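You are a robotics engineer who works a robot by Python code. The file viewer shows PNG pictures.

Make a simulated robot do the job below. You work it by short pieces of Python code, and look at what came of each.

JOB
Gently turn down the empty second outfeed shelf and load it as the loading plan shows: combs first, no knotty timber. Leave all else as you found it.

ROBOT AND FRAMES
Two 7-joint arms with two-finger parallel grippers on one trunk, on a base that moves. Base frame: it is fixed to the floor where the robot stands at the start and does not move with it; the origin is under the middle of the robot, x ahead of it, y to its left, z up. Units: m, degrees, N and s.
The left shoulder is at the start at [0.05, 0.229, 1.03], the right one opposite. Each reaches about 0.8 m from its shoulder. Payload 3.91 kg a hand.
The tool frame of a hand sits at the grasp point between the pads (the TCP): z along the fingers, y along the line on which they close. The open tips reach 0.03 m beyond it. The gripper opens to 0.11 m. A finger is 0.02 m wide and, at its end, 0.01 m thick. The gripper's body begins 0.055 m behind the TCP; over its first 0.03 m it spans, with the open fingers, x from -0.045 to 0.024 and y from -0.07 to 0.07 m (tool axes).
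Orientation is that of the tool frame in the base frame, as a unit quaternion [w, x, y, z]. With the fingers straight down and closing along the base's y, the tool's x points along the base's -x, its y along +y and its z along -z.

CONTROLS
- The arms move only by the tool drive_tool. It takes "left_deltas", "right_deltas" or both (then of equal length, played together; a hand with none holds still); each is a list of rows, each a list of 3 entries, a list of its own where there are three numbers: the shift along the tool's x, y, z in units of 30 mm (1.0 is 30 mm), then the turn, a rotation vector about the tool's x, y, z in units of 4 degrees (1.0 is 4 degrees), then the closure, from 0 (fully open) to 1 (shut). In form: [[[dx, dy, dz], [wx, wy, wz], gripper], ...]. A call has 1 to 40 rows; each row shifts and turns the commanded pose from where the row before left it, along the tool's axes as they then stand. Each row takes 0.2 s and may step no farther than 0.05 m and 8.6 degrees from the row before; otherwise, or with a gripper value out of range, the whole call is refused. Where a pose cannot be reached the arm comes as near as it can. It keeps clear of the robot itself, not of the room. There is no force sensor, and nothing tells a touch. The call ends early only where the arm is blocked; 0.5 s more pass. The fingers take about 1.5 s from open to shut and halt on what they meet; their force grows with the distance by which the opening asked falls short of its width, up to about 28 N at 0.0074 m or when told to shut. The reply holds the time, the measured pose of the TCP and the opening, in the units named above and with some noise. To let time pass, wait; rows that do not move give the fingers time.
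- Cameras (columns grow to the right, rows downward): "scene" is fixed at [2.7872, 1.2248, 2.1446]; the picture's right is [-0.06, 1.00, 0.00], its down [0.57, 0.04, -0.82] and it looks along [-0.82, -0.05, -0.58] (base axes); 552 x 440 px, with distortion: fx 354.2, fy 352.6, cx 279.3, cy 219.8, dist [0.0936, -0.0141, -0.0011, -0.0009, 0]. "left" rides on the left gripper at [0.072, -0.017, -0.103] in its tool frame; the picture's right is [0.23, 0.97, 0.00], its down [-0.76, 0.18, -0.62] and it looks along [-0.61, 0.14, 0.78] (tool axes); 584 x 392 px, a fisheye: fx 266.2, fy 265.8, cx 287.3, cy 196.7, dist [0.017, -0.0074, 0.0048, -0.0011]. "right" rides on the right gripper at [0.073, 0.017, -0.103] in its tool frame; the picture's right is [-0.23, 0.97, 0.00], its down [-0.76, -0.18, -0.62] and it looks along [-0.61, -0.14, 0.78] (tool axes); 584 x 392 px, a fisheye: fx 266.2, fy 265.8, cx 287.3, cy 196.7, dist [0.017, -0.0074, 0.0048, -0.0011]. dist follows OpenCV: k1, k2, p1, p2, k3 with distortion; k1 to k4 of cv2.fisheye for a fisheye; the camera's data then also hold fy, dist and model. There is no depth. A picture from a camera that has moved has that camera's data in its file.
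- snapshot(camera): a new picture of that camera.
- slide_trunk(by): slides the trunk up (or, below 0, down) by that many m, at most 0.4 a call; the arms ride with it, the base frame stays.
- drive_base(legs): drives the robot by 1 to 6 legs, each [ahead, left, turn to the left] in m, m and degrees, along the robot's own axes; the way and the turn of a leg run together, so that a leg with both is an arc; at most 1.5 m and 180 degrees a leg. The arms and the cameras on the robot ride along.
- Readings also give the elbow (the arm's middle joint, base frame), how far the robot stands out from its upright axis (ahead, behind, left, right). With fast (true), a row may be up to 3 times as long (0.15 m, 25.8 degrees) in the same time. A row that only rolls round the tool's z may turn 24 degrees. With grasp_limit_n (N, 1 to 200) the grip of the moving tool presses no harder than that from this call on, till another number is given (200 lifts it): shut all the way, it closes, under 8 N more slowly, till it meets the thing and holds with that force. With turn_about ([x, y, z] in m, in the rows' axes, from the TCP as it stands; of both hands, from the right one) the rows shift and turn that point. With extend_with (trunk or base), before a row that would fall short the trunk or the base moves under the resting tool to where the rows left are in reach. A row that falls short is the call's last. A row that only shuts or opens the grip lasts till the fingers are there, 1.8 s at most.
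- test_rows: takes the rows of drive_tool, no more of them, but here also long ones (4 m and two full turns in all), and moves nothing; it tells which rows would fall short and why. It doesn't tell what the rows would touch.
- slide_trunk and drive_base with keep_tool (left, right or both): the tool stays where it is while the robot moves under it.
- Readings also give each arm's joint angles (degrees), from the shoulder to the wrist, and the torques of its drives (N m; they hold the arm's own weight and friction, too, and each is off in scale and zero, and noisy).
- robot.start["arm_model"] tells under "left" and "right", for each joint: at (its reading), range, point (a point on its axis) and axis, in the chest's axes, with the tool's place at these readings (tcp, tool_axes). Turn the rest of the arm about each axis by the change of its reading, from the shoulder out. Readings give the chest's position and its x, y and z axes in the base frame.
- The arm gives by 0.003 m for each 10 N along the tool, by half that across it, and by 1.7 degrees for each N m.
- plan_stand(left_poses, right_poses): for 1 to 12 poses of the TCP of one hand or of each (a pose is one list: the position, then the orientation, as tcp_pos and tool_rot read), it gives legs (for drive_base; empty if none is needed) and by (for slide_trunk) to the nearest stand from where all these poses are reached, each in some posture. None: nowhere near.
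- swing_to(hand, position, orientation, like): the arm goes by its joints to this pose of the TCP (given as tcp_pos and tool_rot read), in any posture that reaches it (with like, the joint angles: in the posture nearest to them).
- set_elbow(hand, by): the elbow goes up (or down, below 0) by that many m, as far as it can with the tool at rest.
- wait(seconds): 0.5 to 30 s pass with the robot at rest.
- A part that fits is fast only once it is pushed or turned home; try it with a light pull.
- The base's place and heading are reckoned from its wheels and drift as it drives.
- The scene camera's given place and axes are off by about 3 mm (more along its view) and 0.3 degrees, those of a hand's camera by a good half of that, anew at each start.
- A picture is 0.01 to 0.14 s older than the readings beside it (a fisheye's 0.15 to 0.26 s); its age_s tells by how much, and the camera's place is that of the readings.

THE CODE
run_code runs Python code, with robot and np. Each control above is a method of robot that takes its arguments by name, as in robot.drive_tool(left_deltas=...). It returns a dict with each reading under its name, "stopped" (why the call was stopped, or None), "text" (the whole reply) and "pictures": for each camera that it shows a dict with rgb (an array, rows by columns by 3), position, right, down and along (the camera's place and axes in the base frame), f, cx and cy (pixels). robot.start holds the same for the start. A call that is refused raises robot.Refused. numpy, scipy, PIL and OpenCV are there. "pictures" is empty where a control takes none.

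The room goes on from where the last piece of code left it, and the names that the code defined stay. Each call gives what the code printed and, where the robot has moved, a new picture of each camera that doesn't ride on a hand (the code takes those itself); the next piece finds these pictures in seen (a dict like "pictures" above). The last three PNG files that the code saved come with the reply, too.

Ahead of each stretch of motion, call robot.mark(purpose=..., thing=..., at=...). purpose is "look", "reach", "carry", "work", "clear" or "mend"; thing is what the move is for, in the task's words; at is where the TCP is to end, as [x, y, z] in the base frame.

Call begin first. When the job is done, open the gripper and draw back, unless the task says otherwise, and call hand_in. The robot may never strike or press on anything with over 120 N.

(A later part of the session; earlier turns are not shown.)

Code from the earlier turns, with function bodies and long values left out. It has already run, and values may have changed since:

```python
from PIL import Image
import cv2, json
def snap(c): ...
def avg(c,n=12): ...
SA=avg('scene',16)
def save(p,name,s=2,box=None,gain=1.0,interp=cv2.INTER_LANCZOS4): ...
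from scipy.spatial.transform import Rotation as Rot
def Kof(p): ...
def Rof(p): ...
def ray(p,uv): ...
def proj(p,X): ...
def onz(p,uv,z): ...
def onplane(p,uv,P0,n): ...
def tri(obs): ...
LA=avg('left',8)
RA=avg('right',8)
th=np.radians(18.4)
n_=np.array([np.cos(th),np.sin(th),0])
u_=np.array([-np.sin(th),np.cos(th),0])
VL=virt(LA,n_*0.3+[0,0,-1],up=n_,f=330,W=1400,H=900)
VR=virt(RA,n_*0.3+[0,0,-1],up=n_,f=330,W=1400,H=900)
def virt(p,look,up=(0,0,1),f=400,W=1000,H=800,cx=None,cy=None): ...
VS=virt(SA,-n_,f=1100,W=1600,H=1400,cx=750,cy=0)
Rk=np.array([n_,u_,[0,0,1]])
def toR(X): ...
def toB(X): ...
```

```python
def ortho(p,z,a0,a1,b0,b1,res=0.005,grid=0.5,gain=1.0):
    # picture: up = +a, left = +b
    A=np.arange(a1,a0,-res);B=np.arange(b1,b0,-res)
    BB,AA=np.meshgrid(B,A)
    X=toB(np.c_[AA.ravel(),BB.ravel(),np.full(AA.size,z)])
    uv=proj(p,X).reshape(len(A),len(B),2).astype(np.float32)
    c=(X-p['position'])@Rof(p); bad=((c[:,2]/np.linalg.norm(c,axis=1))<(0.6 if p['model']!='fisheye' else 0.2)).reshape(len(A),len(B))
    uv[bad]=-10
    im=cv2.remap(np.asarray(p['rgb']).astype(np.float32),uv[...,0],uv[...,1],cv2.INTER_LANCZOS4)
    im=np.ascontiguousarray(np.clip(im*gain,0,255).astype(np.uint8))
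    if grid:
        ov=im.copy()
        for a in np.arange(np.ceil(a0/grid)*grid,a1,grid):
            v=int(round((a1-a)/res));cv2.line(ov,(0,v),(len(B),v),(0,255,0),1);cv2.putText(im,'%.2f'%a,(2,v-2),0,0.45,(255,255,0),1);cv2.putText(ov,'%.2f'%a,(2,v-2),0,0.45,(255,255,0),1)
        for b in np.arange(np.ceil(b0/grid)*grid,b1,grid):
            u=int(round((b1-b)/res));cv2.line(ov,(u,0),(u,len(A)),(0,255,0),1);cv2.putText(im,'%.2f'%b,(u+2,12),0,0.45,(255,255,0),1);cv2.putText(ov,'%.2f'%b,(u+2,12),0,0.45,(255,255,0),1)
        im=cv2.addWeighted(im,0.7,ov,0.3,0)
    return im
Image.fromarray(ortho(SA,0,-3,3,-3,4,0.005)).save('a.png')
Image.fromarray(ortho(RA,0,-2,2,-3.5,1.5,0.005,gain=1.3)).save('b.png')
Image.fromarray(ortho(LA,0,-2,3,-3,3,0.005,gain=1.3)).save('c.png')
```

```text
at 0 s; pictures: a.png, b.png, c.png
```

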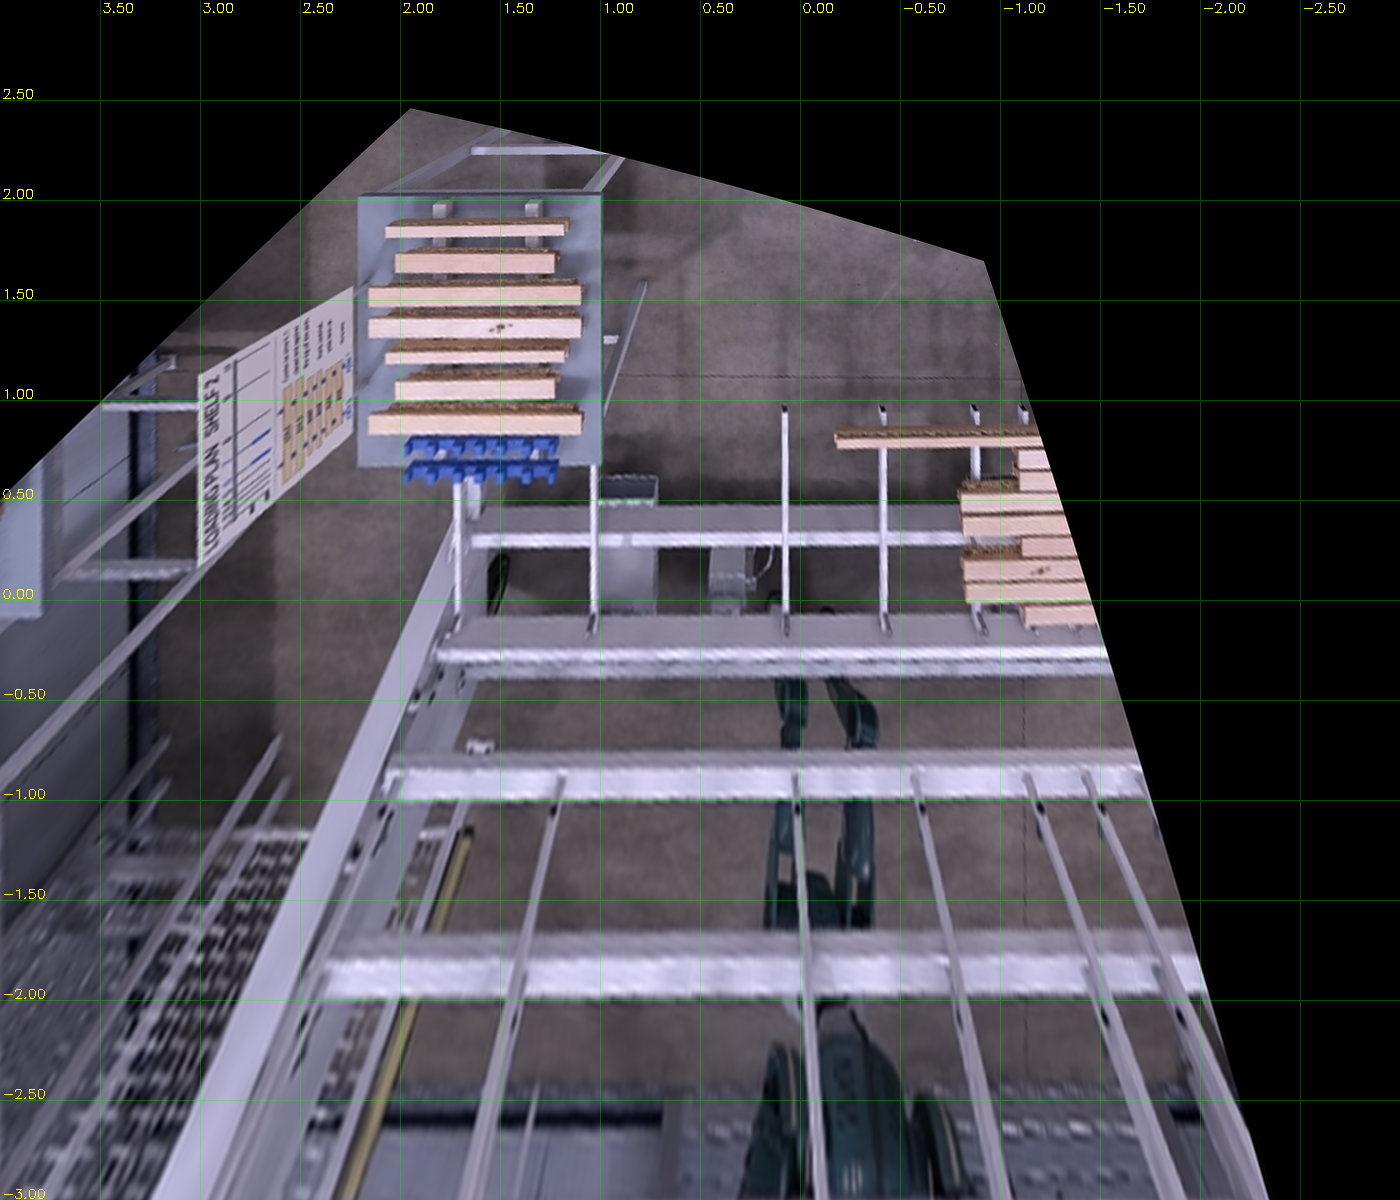

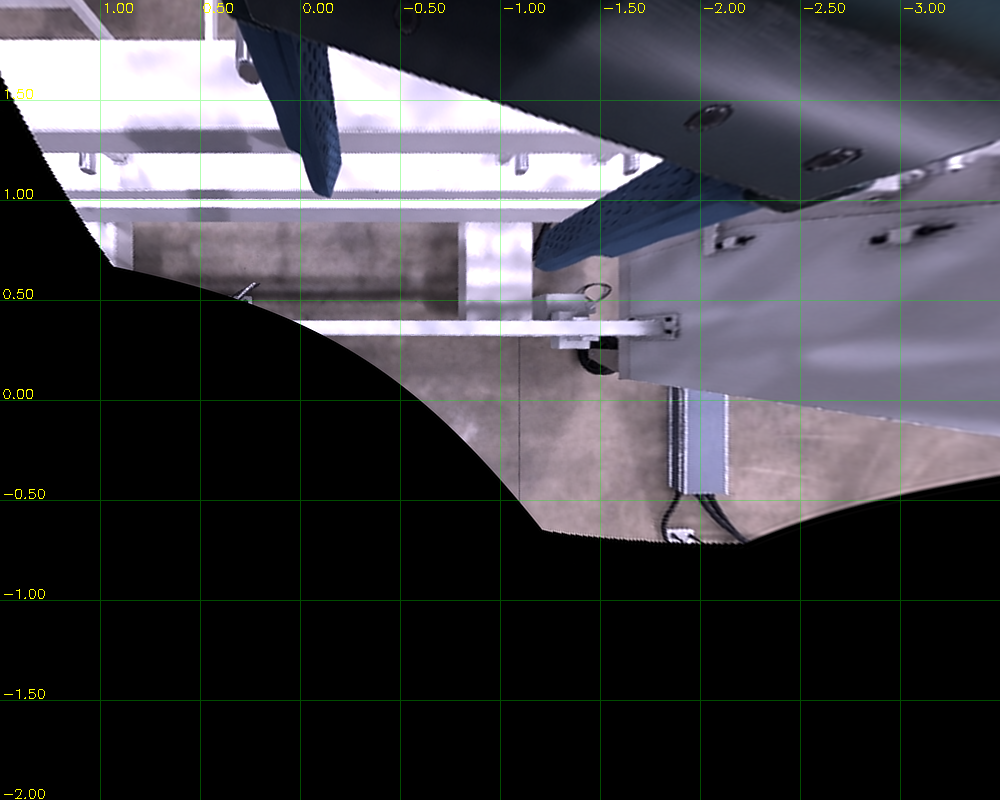

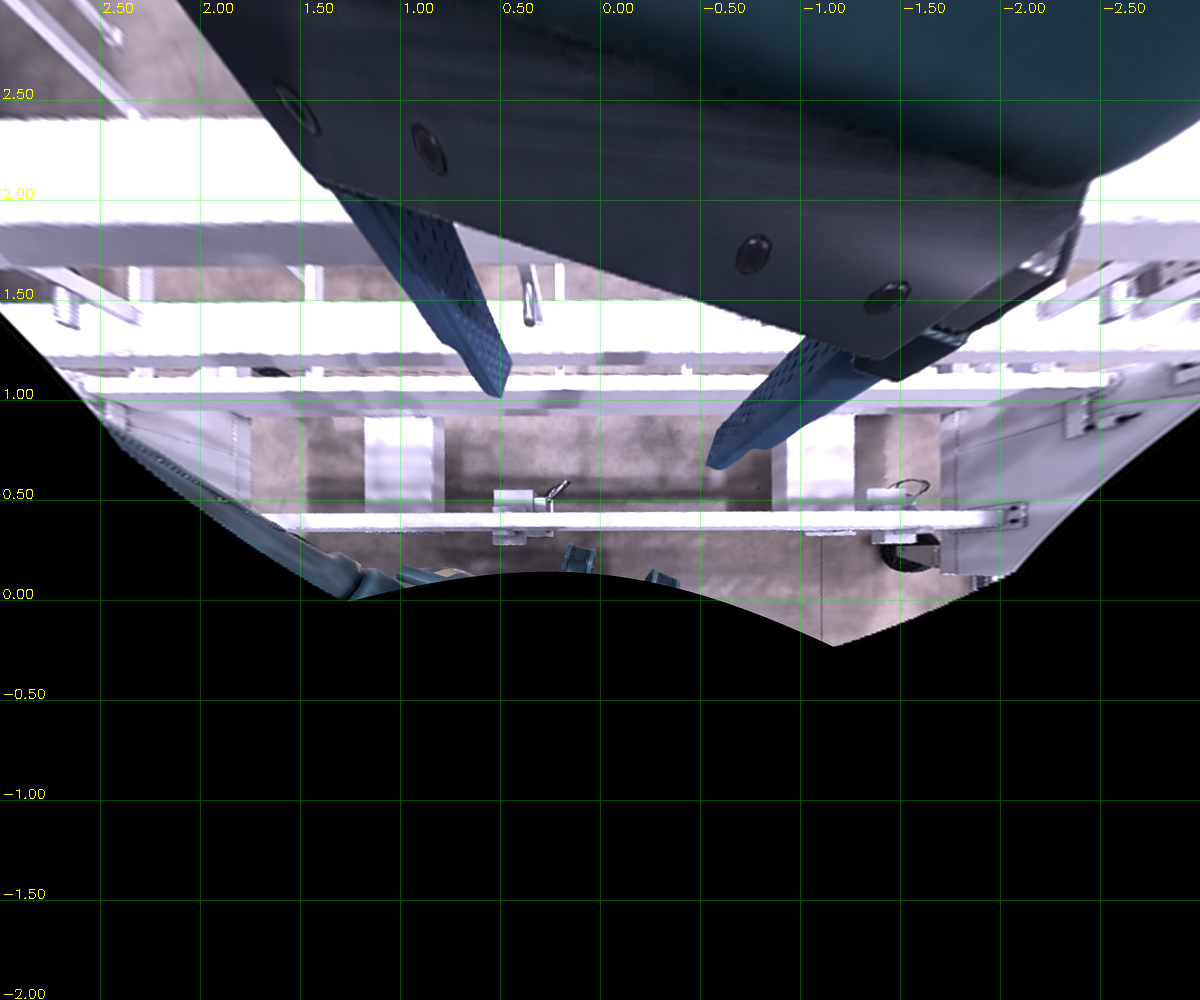

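```python
V1=virt(LA,toB([0.75,0.66,-0.3]),f=900,W=1100,H=1000);save(V1,'a.png',1)
V2=virt(LA,toB([0.6,-0.8,-0.3]),f=600,W=1100,H=900);save(V2,'b.png',1)
save(SA,'c.png',5,(280,0,552,270))
for nm,uv,z in [('t2 corner',(385.5,101),0.8),('t2 corner',(461,145),0.8),('t2',(529,135.5),0.8),('t3',(495,180),0.8),('t3 edge',(551,214),0.8),('post',(304,178),0),('t2 foot',(379.5,169.5),0)]:
    print(nm,toR(onz(SA,uv,z)))
```

```text
t2 corner [-0.9215  2.6703  0.8   ]
t2 corner [0.4664 2.6706 0.8   ]
t2 [0.4602 3.3799 0.8   ]
t3 [1.0996 2.4821 0.8   ]
t3 edge [1.5751 2.4805 0.8   ]
post [-0.7183  1.598   0.    ]
t2 foot [-0.6794  2.6164  0.    ]
at 0 s; pictures: a.png, b.png, c.png
```

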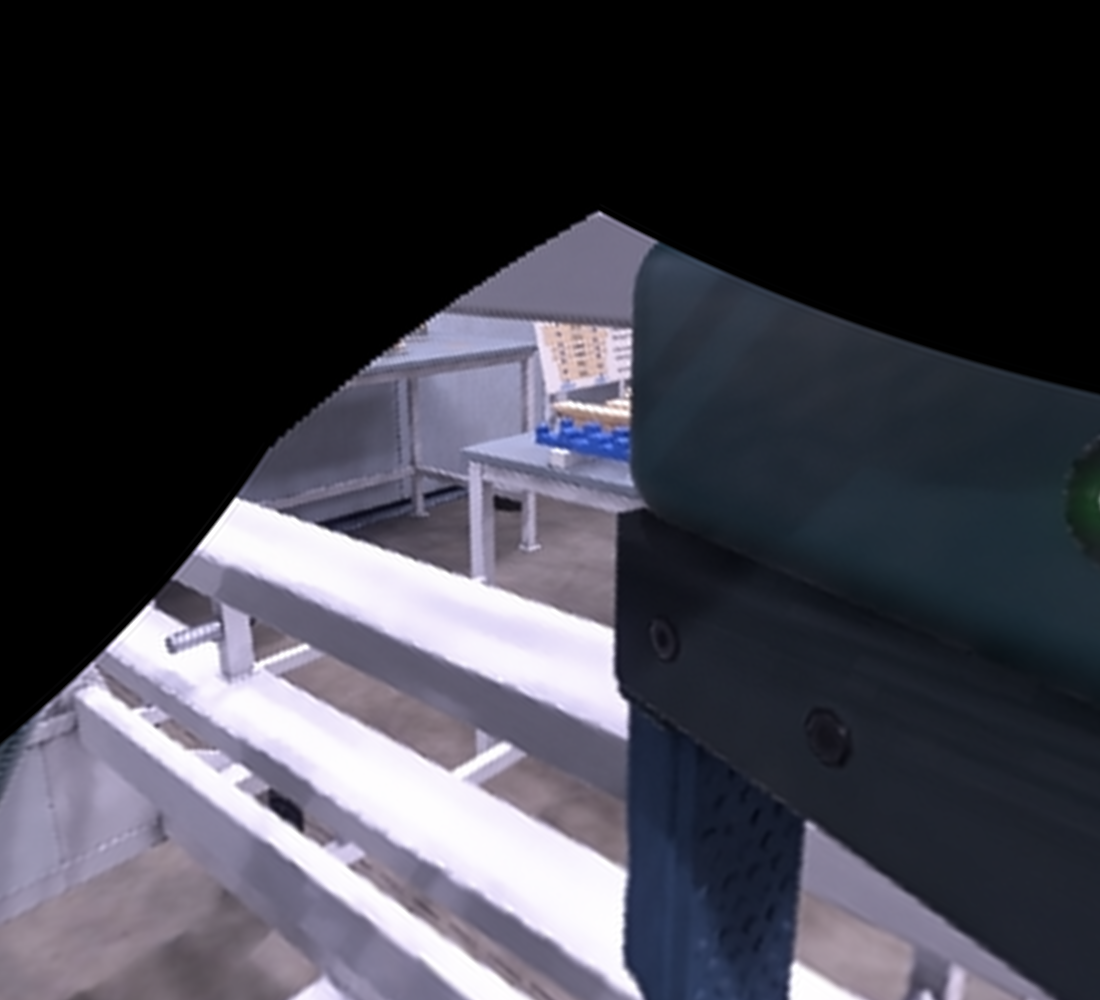

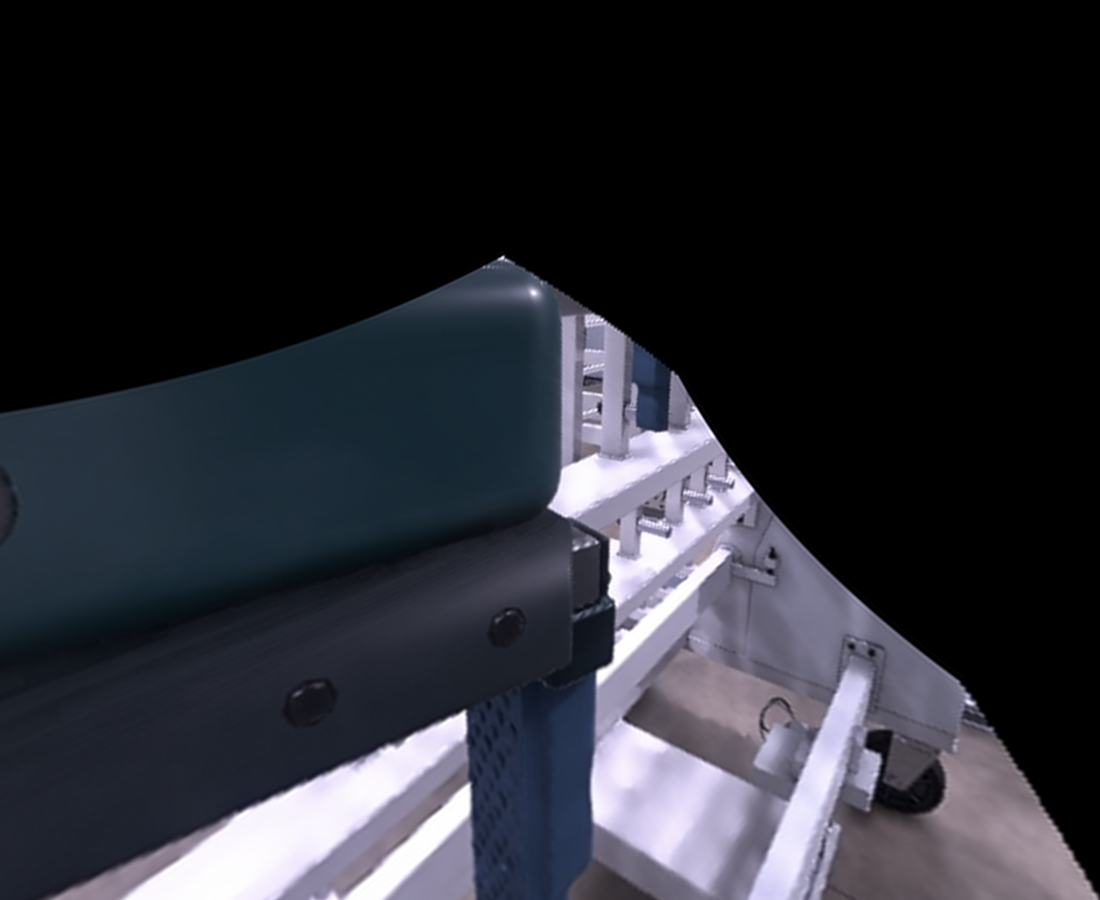

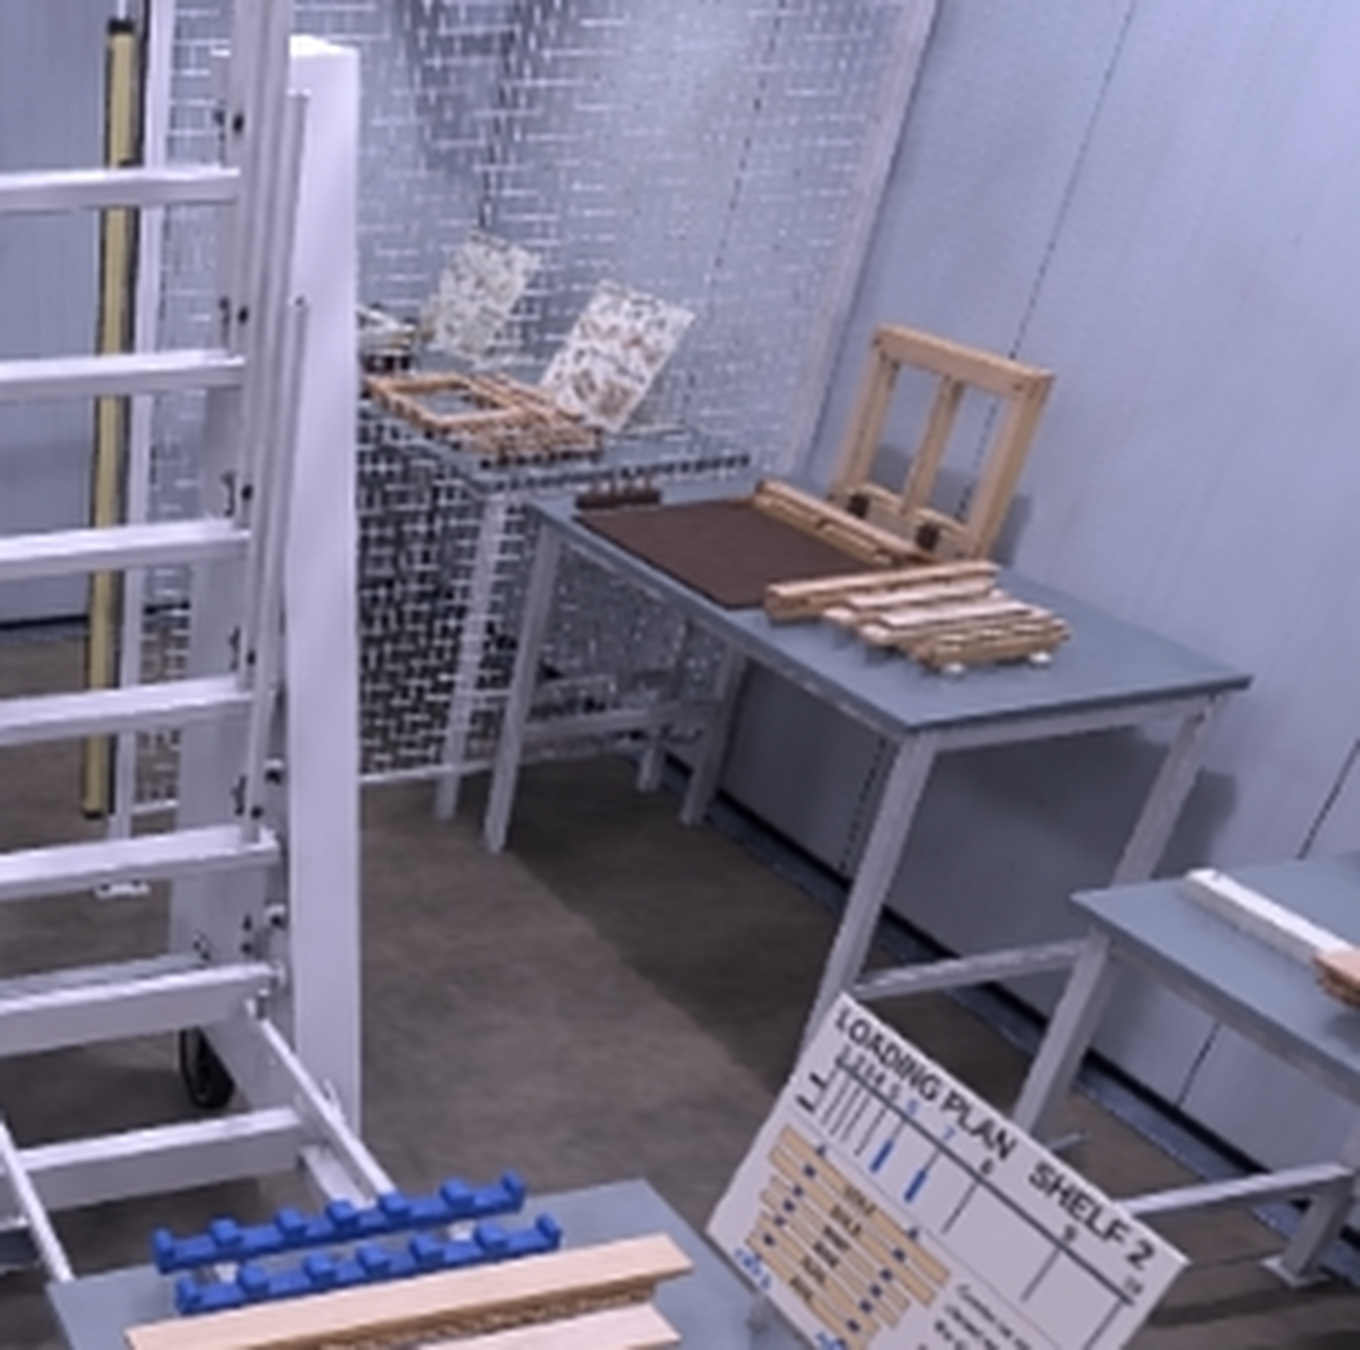

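```python
from scipy.optimize import least_squares
from scipy.spatial.transform import Slerp
AM=robot.start['arm_model']
def fk(h,q,full=False):
    m=AM[h]; R=np.eye(3); t=np.zeros(3); pts=[];axs=[]
    for i in range(7):
        p=np.array(m['point'][i]);ax=np.array(m['axis'][i]);ax=ax/np.linalg.norm(ax)
        pts.append(R@p+t);axs.append(R@ax)
        Ri=Rot.from_rotvec(ax*np.radians(q[i]-m['at'][i])).as_matrix()
        t=R@(p-Ri@p)+t; R=R@Ri
    P=R@np.array(m['tcp'])+t; Rt=R@np.array(m['tool_axes']).T
    return (P,Rt,np.array(pts),np.array(axs)) if full else (P,Rt)
def q2R(q): return Rot.from_quat([q[1],q[2],q[3],q[0]]).as_matrix()
def R2q(R):
    q=Rot.from_matrix(R).as_quat(); return [float(q[3]),float(q[0]),float(q[1]),float(q[2])]
def ik(h,P,R,q0,elbow=None,we=0.05,wq=1e-4):
    lo,hi=np.array(AM[h]['range']).T
    q0=np.clip(np.array(q0,float),lo+0.6,hi-0.6)
    def f(q):
        p,r,pts,_=fk(h,q,True)
        e=[p-P,0.2*Rot.from_matrix(r@R.T).as_rotvec(),wq*np.radians(q-q0)*10]
        if elbow is not None: e.append(we*(pts[3]-elbow))
        return np.concatenate(e)
    s=least_squares(f,q0,bounds=(lo+0.5,hi-0.5))
    p,r,pts,_=fk(h,s.x,True)
    return s.x,np.linalg.norm(p-P),np.degrees(Rot.from_matrix(r@R.T).magnitude()),pts
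def Rz(d): return Rot.from_euler('z',d,degrees=True).as_matrix()
def Ry(d): return Rot.from_euler('y',d,degrees=True).as_matrix()
def Rx(d): return Rot.from_euler('x',d,degrees=True).as_matrix()
DOWN=np.diag([-1.,1,-1])
rng=np.random.default_rng(0)
def ikall(h,P,R,n=30,elbow=None):
    lo,hi=np.array(AM[h]['range']).T; out=[]
    for i in range(n):
        q,e,a,pts=ik(h,np.array(P),R,rng.uniform(lo,hi),elbow=elbow,we=0.02,wq=1e-5)
        if e<0.004 and a<1.5 and not any(np.abs(q-o[0]).max()<12 for o in out): out.append((q,pts[3],pts[5],np.minimum(q-lo,hi-q).min()))
    return out
for h in ('left','right'):
    print(h,fk(h,[0]*7,True)[0],'\n',fk(h,[0]*7,True)[1],'\n',fk(h,[0]*7,True)[2],'\n',fk(h,[0]*7,True)[3])
r=robot.snapshot(camera='scene'); print(r.keys()); print(r['text'])
```

```text
left [ 0.0499  0.2289 -0.7999] 
 [[-1.      0.     -0.0001]
 [ 0.      1.      0.0001]
 [ 0.0001  0.0001 -1.    ]] 
 [[ 0.05    0.1646  0.    ]
 [ 0.05    0.229   0.    ]
 [ 0.05    0.229  -0.093 ]
 [ 0.07    0.229  -0.31  ]
 [ 0.0499  0.229  -0.4059]
 [ 0.0499  0.229  -0.6099]
 [ 0.0499  0.2289 -0.6649]] 
 [[ 0.     -1.      0.    ]
 [ 1.      0.     -0.    ]
 [ 0.     -0.      1.    ]
 [ 0.0001 -1.     -0.0001]
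 [ 0.0001 -0.      1.    ]
 [-0.     -1.     -0.    ]
 [ 0.0001 -0.0001  1.    ]]
right [ 0.0502 -0.2289 -0.7999] 
 [[-1.     -0.     -0.0002]
 [-0.      1.     -0.0001]
 [ 0.0002 -0.0001 -1.    ]] 
 [[ 0.05   -0.1646  0.    ]
 [ 0.05   -0.229   0.    ]
 [ 0.05   -0.229  -0.093 ]
 [ 0.0701 -0.2289 -0.31  ]
 [ 0.0501 -0.2289 -0.406 ]
 [ 0.0501 -0.2289 -0.6099]
 [ 0.0501 -0.2289 -0.6649]] 
 [[ 0.     -1.      0.    ]
 [-1.      0.      0.0001]
 [-0.0001 -0.     -1.    ]
 [-0.0001 -1.      0.0001]
 [-0.     -0.0001 -1.    ]
 [-0.0002 -1.      0.0001]
 [-0.0002 -0.0001 -1.    ]]
dict_keys(['stopped', 'text', 'taken', 'pictures'])
taken
at 0 s; pictures: none, as the robot has not moved
```

```python
ST=dict(robot.start)
def upd(r,show=True):
    global ST
    for k,v in r.items():
        if k not in('pictures',): ST[k]=v
    if show:
        print('t',r.get('clock'),'stopped:',r.get('stopped'))
        x,y,hd=ST['robot x, y, heading']; print(' base a,b',toR([x,y,0])[:2],'hd(rack)',round(hd-18.4,2),'chest z',ST['chest position'][2],'out',ST['stands out'])
        for h in('left','right'):
            print(' ',h,'tcpR',toR(ST[h+'_tcp_pos']),'w',ST[h+'_grip_width'],'q',np.array(ST[h+'_joint angles']),'elbR',toR(ST[h+'_elbow']))
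    return r
robot.mark(purpose='reach',thing='second outfeed shelf (way round the rack)',at=[-0.2,0.1,1.16])
r=upd(robot.drive_base(legs=[[-0.48,0,18.4]]))
print(r['text'])
```

```text
t 3.1 stopped: None
 base a,b [-0.4688  0.0782] hd(rack) -1.2 chest z 1.0296 out [0.506, 0.295, 0.446, 0.431]
  left tcpR [-0.2001  0.1853  1.1642] w 0.1101 q [ 140.9   34.   -83.4  104.2  142.3 -109.3   82.5] elbR [-0.2458  0.4601  1.2406]
  right tcpR [-0.0148 -0.1582  1.1993] w 0.1098 q [ 142.8   28.2 -113.2   61.8  128.9 -115.2   32.9] elbR [-0.2486 -0.2837  1.2474]
clock: 3.1
left_tcp_pos: [-0.2484, 0.1127, 1.1642]
left_tool_rot: [0.001, -0.153, 0.988, -0.001]
left_grip_width: 0.1101
left_joint angles: [140.9, 34.0, -83.4, 104.2, 142.3, -109.3, 82.5]
left_joint torques: [7.96, -1.66, 4.24, -3.56, -0.06, 0.09, 0.01]
left_elbow: [-0.3785, 0.359, 1.2406]
right_tcp_pos: [0.0359, -0.1548, 1.1993]
right_tool_rot: [0.001, -0.151, 0.989, 0.0]
right_grip_width: 0.1098
right_joint angles: [142.8, 28.2, -113.2, 61.8, 128.9, -115.2, 32.9]
right_joint torques: [10.74, -3.81, 3.44, -2.46, 0.22, -0.11, 0.11]
right_elbow: [-0.1463, -0.3477, 1.2474]
trunk travel left (down, up): [-0.25, 0.253]
robot x, y, heading: [-0.4695, -0.0738, 17.2]
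stands out: [0.506, 0.295, 0.446, 0.431]
chest position: [-0.4695, -0.074, 1.0296]
chest axes: [[0.9543, 0.2988, 0.0002], [-0.2988, 0.9543, 0.0], [-0.0002, 0.0, 1.0]]
at 3 s; pictures: scene
```

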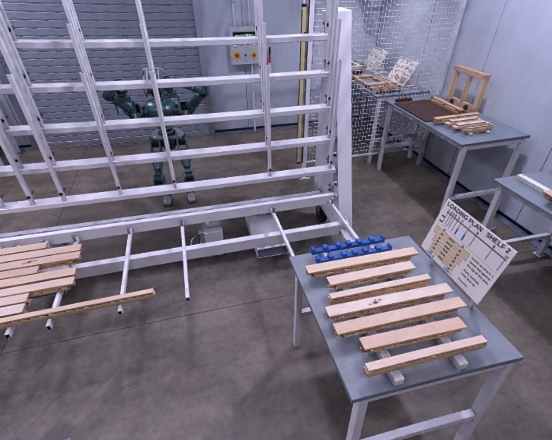

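```python
def chest():
    return np.array(ST['chest position']),np.array(ST['chest axes']).T
def c2b(P,R):
    c,C=chest(); return c+C@np.array(P),C@R
def b2c(P,R):
    c,C=chest(); return C.T@(np.array(P)-c),C.T@R
for h,s in(('left',1),('right',-1)):
    for q in ([-15,2,0,115,0,-55,0],[-10,3,-10,115,0,-60,0],[-10,3,10,115,0,-60,0],[-20,0,0,125,0,-60,0]):
        P,R,pts,_=fk(h,q,True); print(h,q,P,'z',R[:,2],'elb',pts[3],'wr',pts[5])
```

```text
left [-15, 2, 0, 115, 0, -55, 0] [ 0.4224  0.2393 -0.4065] z [ 0.7071  0.0176 -0.7069] elb [-0.0108  0.2398 -0.3044] wr [ 0.288   0.236  -0.2722]
left [-10, 3, -10, 115, 0, -60, 0] [ 0.4377  0.1661 -0.3874] z [ 0.6937 -0.1118 -0.7116] elb [ 0.0156  0.2417 -0.3084] wr [ 0.3059  0.1874 -0.2522]
left [-10, 3, 10, 115, 0, -60, 0] [ 0.4392  0.3243 -0.3792] z [ 0.6962  0.1723 -0.6969] elb [ 0.0157  0.2487 -0.3081] wr [ 0.3069  0.2916 -0.2468]
left [-20, 0, 0, 125, 0, -60, 0] [ 0.3921  0.2289 -0.3743] z [ 0.707   0.0002 -0.7072] elb [-0.0372  0.229  -0.2981] wr [ 0.2577  0.229  -0.24  ]
right [-15, 2, 0, 115, 0, -55, 0] [ 0.4224 -0.2392 -0.4063] z [ 0.7071 -0.0176 -0.7069] elb [-0.0108 -0.2398 -0.3044] wr [ 0.2881 -0.2359 -0.2721]
right [-10, 3, -10, 115, 0, -60, 0] [ 0.4377 -0.1661 -0.3872] z [ 0.6936  0.1119 -0.7116] elb [ 0.0157 -0.2417 -0.3085] wr [ 0.3059 -0.1873 -0.252 ]
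right [-10, 3, 10, 115, 0, -60, 0] [ 0.4392 -0.3242 -0.379 ] z [ 0.6961 -0.1722 -0.697 ] elb [ 0.0157 -0.2486 -0.3081] wr [ 0.3069 -0.2915 -0.2466]
right [-20, 0, 0, 125, 0, -60, 0] [ 0.3921 -0.2289 -0.3741] z [ 0.707  -0.0001 -0.7072] elb [-0.0372 -0.2289 -0.2981] wr [ 0.2577 -0.2289 -0.2398]
at 3 s; pictures: none, as the robot has not moved
```

```python
QT=[-8,2,-10,135,0,-75,0]
for h in('left','right'):
    P,R,pts,_=fk(h,QT,True);print(P,R[:,2],pts[3],pts[5])
robot.mark(purpose='reach',thing='second outfeed shelf (arms tucked for the way round the rack)',at=(c2b(*fk('right',QT))[0]+[0,0,0.2]).tolist())
upd(robot.slide_trunk(by=0.2))
for h in('right','left'):
    P,R=c2b(*fk(h,QT))
    try:
        upd(robot.swing_to(hand=h,position=P.tolist(),orientation=R2q(R),like=QT))
    except robot.Refused as e:
        print('refused',e);break
```

```text
[ 0.4216  0.1648 -0.2638] [ 0.7743 -0.1326 -0.6188] [ 0.0264  0.2363 -0.3096] [ 0.2744  0.1901 -0.1462]
[ 0.4215 -0.1648 -0.2636] [ 0.7742  0.1327 -0.6189] [ 0.0264 -0.2363 -0.3096] [ 0.2744 -0.19   -0.1461]
t 6.1 stopped: None
 base a,b [-0.4692  0.0781] hd(rack) -1.2 chest z 1.2285 out [0.506, 0.295, 0.446, 0.43]
  left tcpR [-0.2011  0.1856  1.3638] w 0.1101 q [ 141.    33.9  -83.4  104.   142.4 -109.4   82.5] elbR [-0.2486  0.4591  1.4356]
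  right tcpR [-0.0145 -0.1571  1.3986] w 0.1098 q [ 142.9   28.1 -113.3   61.5  128.9 -115.3   32.8] elbR [-0.2478 -0.2837  1.4482]
t 11.4 stopped: None
 base a,b [-0.4693  0.0781] hd(rack) -1.2 chest z 1.2299 out [0.461, 0.295, 0.446, 0.412]
  left tcpR [-0.2012  0.1843  1.3642] w 0.1101 q [ 141.2   34.   -83.6  104.1  142.4 -109.2   82.3] elbR [-0.2466  0.4596  1.4401]
  right tcpR [-0.0515 -0.0932  0.9644] w 0.1098 q [ -2.2  23.6 -21.8 134.9   2.  -74.   24.2] elbR [-0.4178 -0.2684  0.941 ]
t 16.6 stopped: None
 base a,b [-0.4693  0.0781] hd(rack) -1.2 chest z 1.2304 out [0.462, 0.295, 0.416, 0.414]
  left tcpR [-0.0455  0.2376  0.9673] w 0.1101 q [ -1.7  24.3 -21.7 135.    2.9 -74.1  24.5] elbR [-0.4047  0.425   0.9437]
  right tcpR [-0.0514 -0.0934  0.9644] w 0.1098 q [ -2.1  23.8 -22.  134.9   2.  -73.8  24.5] elbR [-0.4168 -0.266   0.9442]
at 17 s; pictures: scene
```

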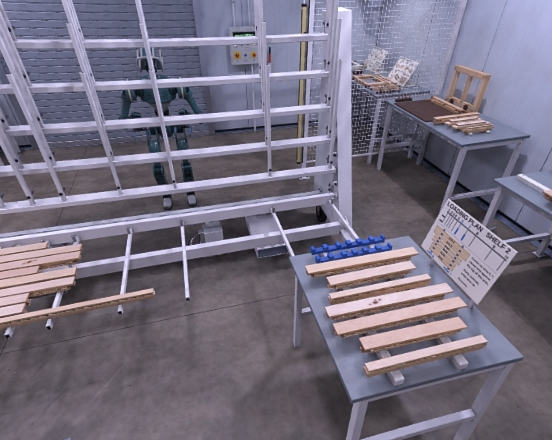

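```python
L1=avg('left',4);R1=avg('right',4)
save(virt(L1,toB([1,0.2,-0.25]),f=450,W=1500,H=800),'a.png',1)
save(virt(R1,toB([1,-0.3,-0.25]),f=450,W=1500,H=800),'b.png',1)
S1=avg('scene',6);save(S1,'c.png',6,(100,40,230,230))
```

```text
at 17 s; pictures: a.png, b.png, c.png
```

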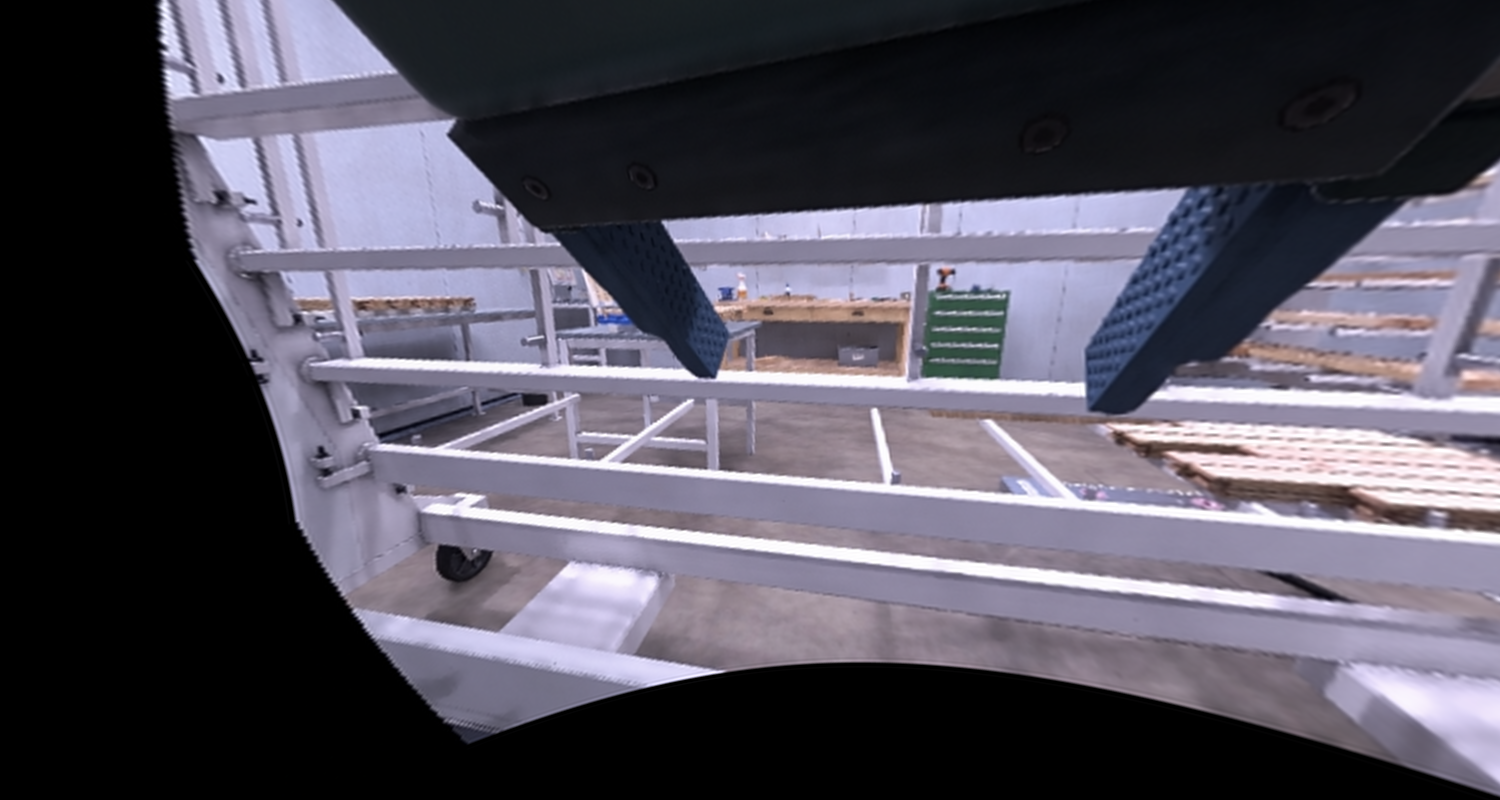

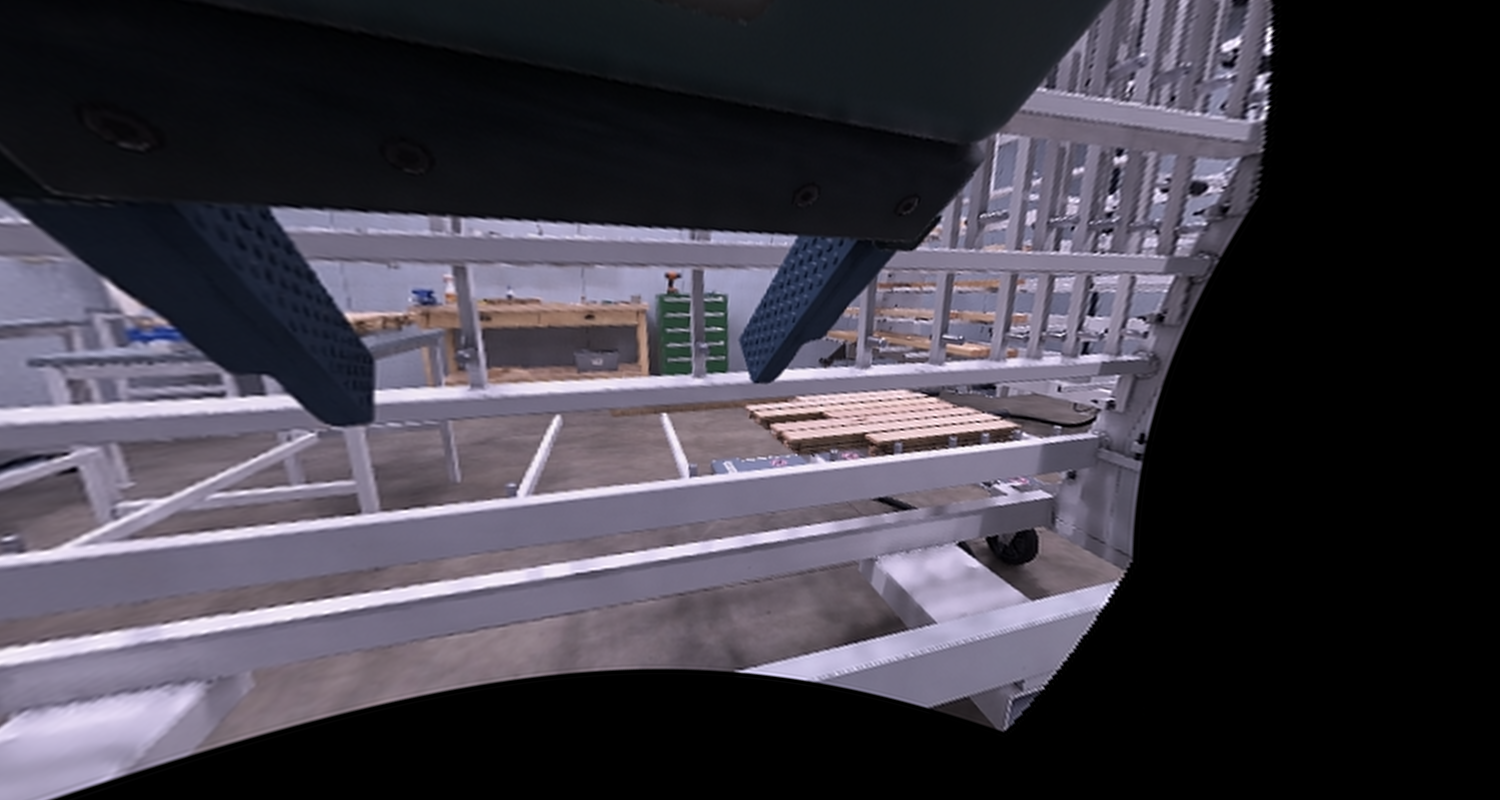

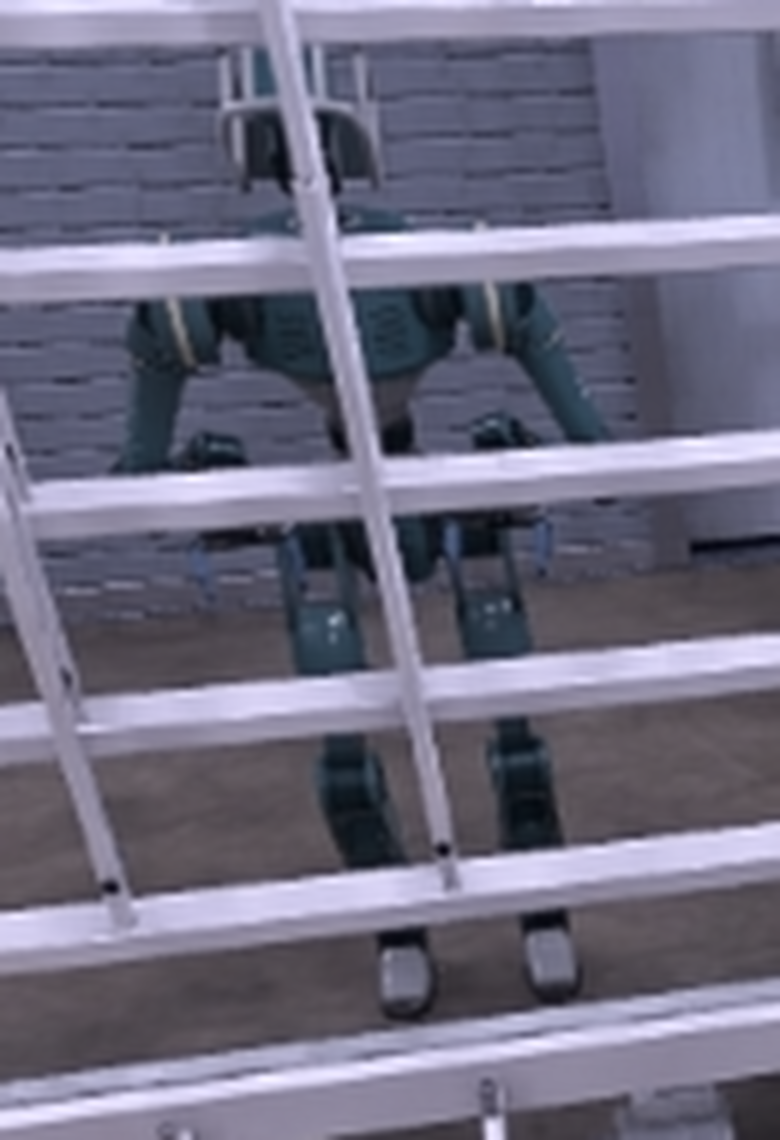

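```python
upd(robot.set_elbow(hand='right',by=-0.03))
upd(robot.set_elbow(hand='left',by=-0.03))
```

```text
t 17.6 stopped: None
 base a,b [-0.4692  0.0781] hd(rack) -1.2 chest z 1.23 out [0.462, 0.295, 0.416, 0.342]
  left tcpR [-0.0454  0.2371  0.9675] w 0.1101 q [ -1.6  24.2 -21.8 135.    2.9 -74.2  24.5] elbR [-0.4053  0.4263  0.9442]
  right tcpR [-0.0514 -0.0933  0.9647] w 0.1098 q [ -6.3  11.2 -14.6 134.9   0.9 -74.4  10.2] elbR [-0.4385 -0.209   0.9256]
t 18.3 stopped: None
 base a,b [-0.4693  0.0781] hd(rack) -1.2 chest z 1.23 out [0.462, 0.295, 0.365, 0.342]
  left tcpR [-0.0454  0.2371  0.9676] w 0.1101 q [ -4.9  15.3 -16.2 135.    2.1 -74.6  14.3] elbR [-0.421   0.381   0.9287]
  right tcpR [-0.0514 -0.0933  0.9648] w 0.1098 q [ -6.3  11.2 -14.7 134.9   0.8 -74.3  10.3] elbR [-0.4385 -0.209   0.9256]
at 18 s; pictures: scene
```

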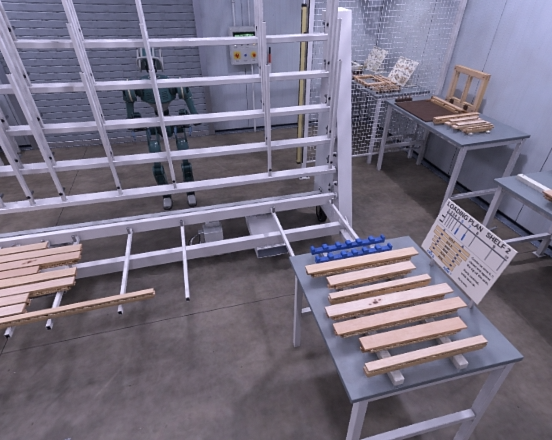

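```python
upd(robot.set_elbow(hand='left',by=-0.02))
upd(robot.set_elbow(hand='right',by=-0.02))
def pose():
    c,C=chest(); p=toR(c); return p[0],p[1],np.degrees(np.arctan2(C[1,0],C[0,0]))-18.4
def leg_to(cur,tgt):
    # constant body twist from cur (a,b,hd) to tgt
    d=(tgt[2]-cur[2]+180)%360-180; t=np.radians(d); h=np.radians(cur[2])
    v=np.array([[np.cos(h),np.sin(h)],[-np.sin(h),np.cos(h)]])@(np.array(tgt[:2])-np.array(cur[:2]))
    if abs(t)>1e-6:
        V=np.array([[np.sin(t),-(1-np.cos(t))],[1-np.cos(t),np.sin(t)]])/t
        v=np.linalg.solve(V,v)
    return [float(v[0]),float(v[1]),float(d)]
def legs_to(ts,cur=None):
    cur=pose() if cur is None else cur; L=[]
    for t in ts: L.append(leg_to(cur,t)); cur=t
    return L
print(pose(),legs_to([(-0.30,0.55,90)]))
```

```text
t 19.0 stopped: None
 base a,b [-0.4693  0.0781] hd(rack) -1.2 chest z 1.2292 out [0.462, 0.295, 0.324, 0.342]
  left tcpR [-0.0454  0.2373  0.9671] w 0.1101 q [ -6.7   8.3 -12.6 135.    1.3 -74.8   6.7] elbR [-0.4317  0.3472  0.9245]
  right tcpR [-0.0515 -0.0932  0.9643] w 0.1098 q [ -6.4  11.3 -14.7 134.9   0.8 -74.3  10.3] elbR [-0.4381 -0.2056  0.9236]
t 19.4 stopped: None
 base a,b [-0.4693  0.0781] hd(rack) -1.2 chest z 1.2293 out [0.462, 0.295, 0.325, 0.342]
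  left tcpR [-0.0454  0.2373  0.9673] w 0.1101 q [ -6.7   8.4 -12.7 135.    1.2 -74.9   6.8] elbR [-0.4331  0.3466  0.9204]
  right tcpR [-0.0513 -0.0932  0.9647] w 0.1098 q [ -6.3  11.3 -14.7 134.9   0.8 -74.3  10.3] elbR [-0.4381 -0.2056  0.9236]
(np.float64(-0.4685708462877637), np.float64(0.07820193098107578), np.float64(-1.008719936187024)) [[0.5020421502029446, 0.2431598342996009, 91.00871993618705]]
at 19 s; pictures: scene
```

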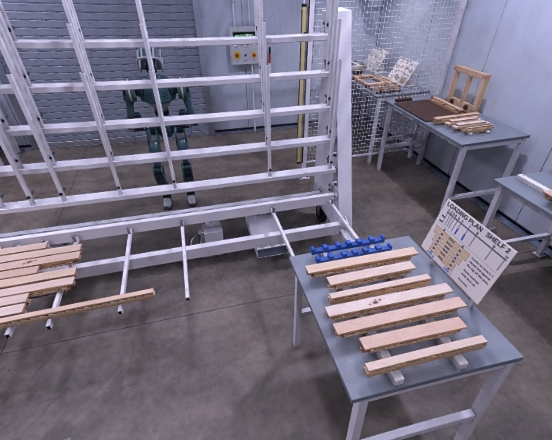

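```python
robot.mark(purpose='reach',thing='second outfeed shelf (way round the rack)',at=toB([-0.13,1.0,0.965]).tolist())
upd(robot.drive_base(legs=legs_to([(-0.30,0.55,90)])))
L2=avg('left',4);R2=avg('right',4)
VL2=virt(L2,toB([0,1,0]),f=450,W=1500,H=800,cy=200);VR2=virt(R2,toB([0,1,0]),f=450,W=1500,H=800,cy=200)
save(VL2,'a.png',1);save(VR2,'b.png',1)
print(toR(L2['position']),toR(R2['position']))
```

```text
t 23.8 stopped: None
 base a,b [-0.3063  0.5459] hd(rack) 91.0 chest z 1.2299 out [0.462, 0.295, 0.325, 0.342]
  left tcpR [-0.477   0.9693  0.9666] w 0.1101 q [ -6.7   8.4 -12.7 135.    1.2 -74.9   6.8] elbR [-0.5761  0.5789  0.9199]
  right tcpR [-0.1479  0.9741  0.9663] w 0.1098 q [ -6.3  11.3 -14.7 134.9   0.8 -74.4  10.3] elbR [-0.022   0.5907  0.9252]
[-0.4821  0.8418  0.9729] [-0.1403  0.8458  0.9723]
at 24 s; pictures: scene, a.png, b.png
```

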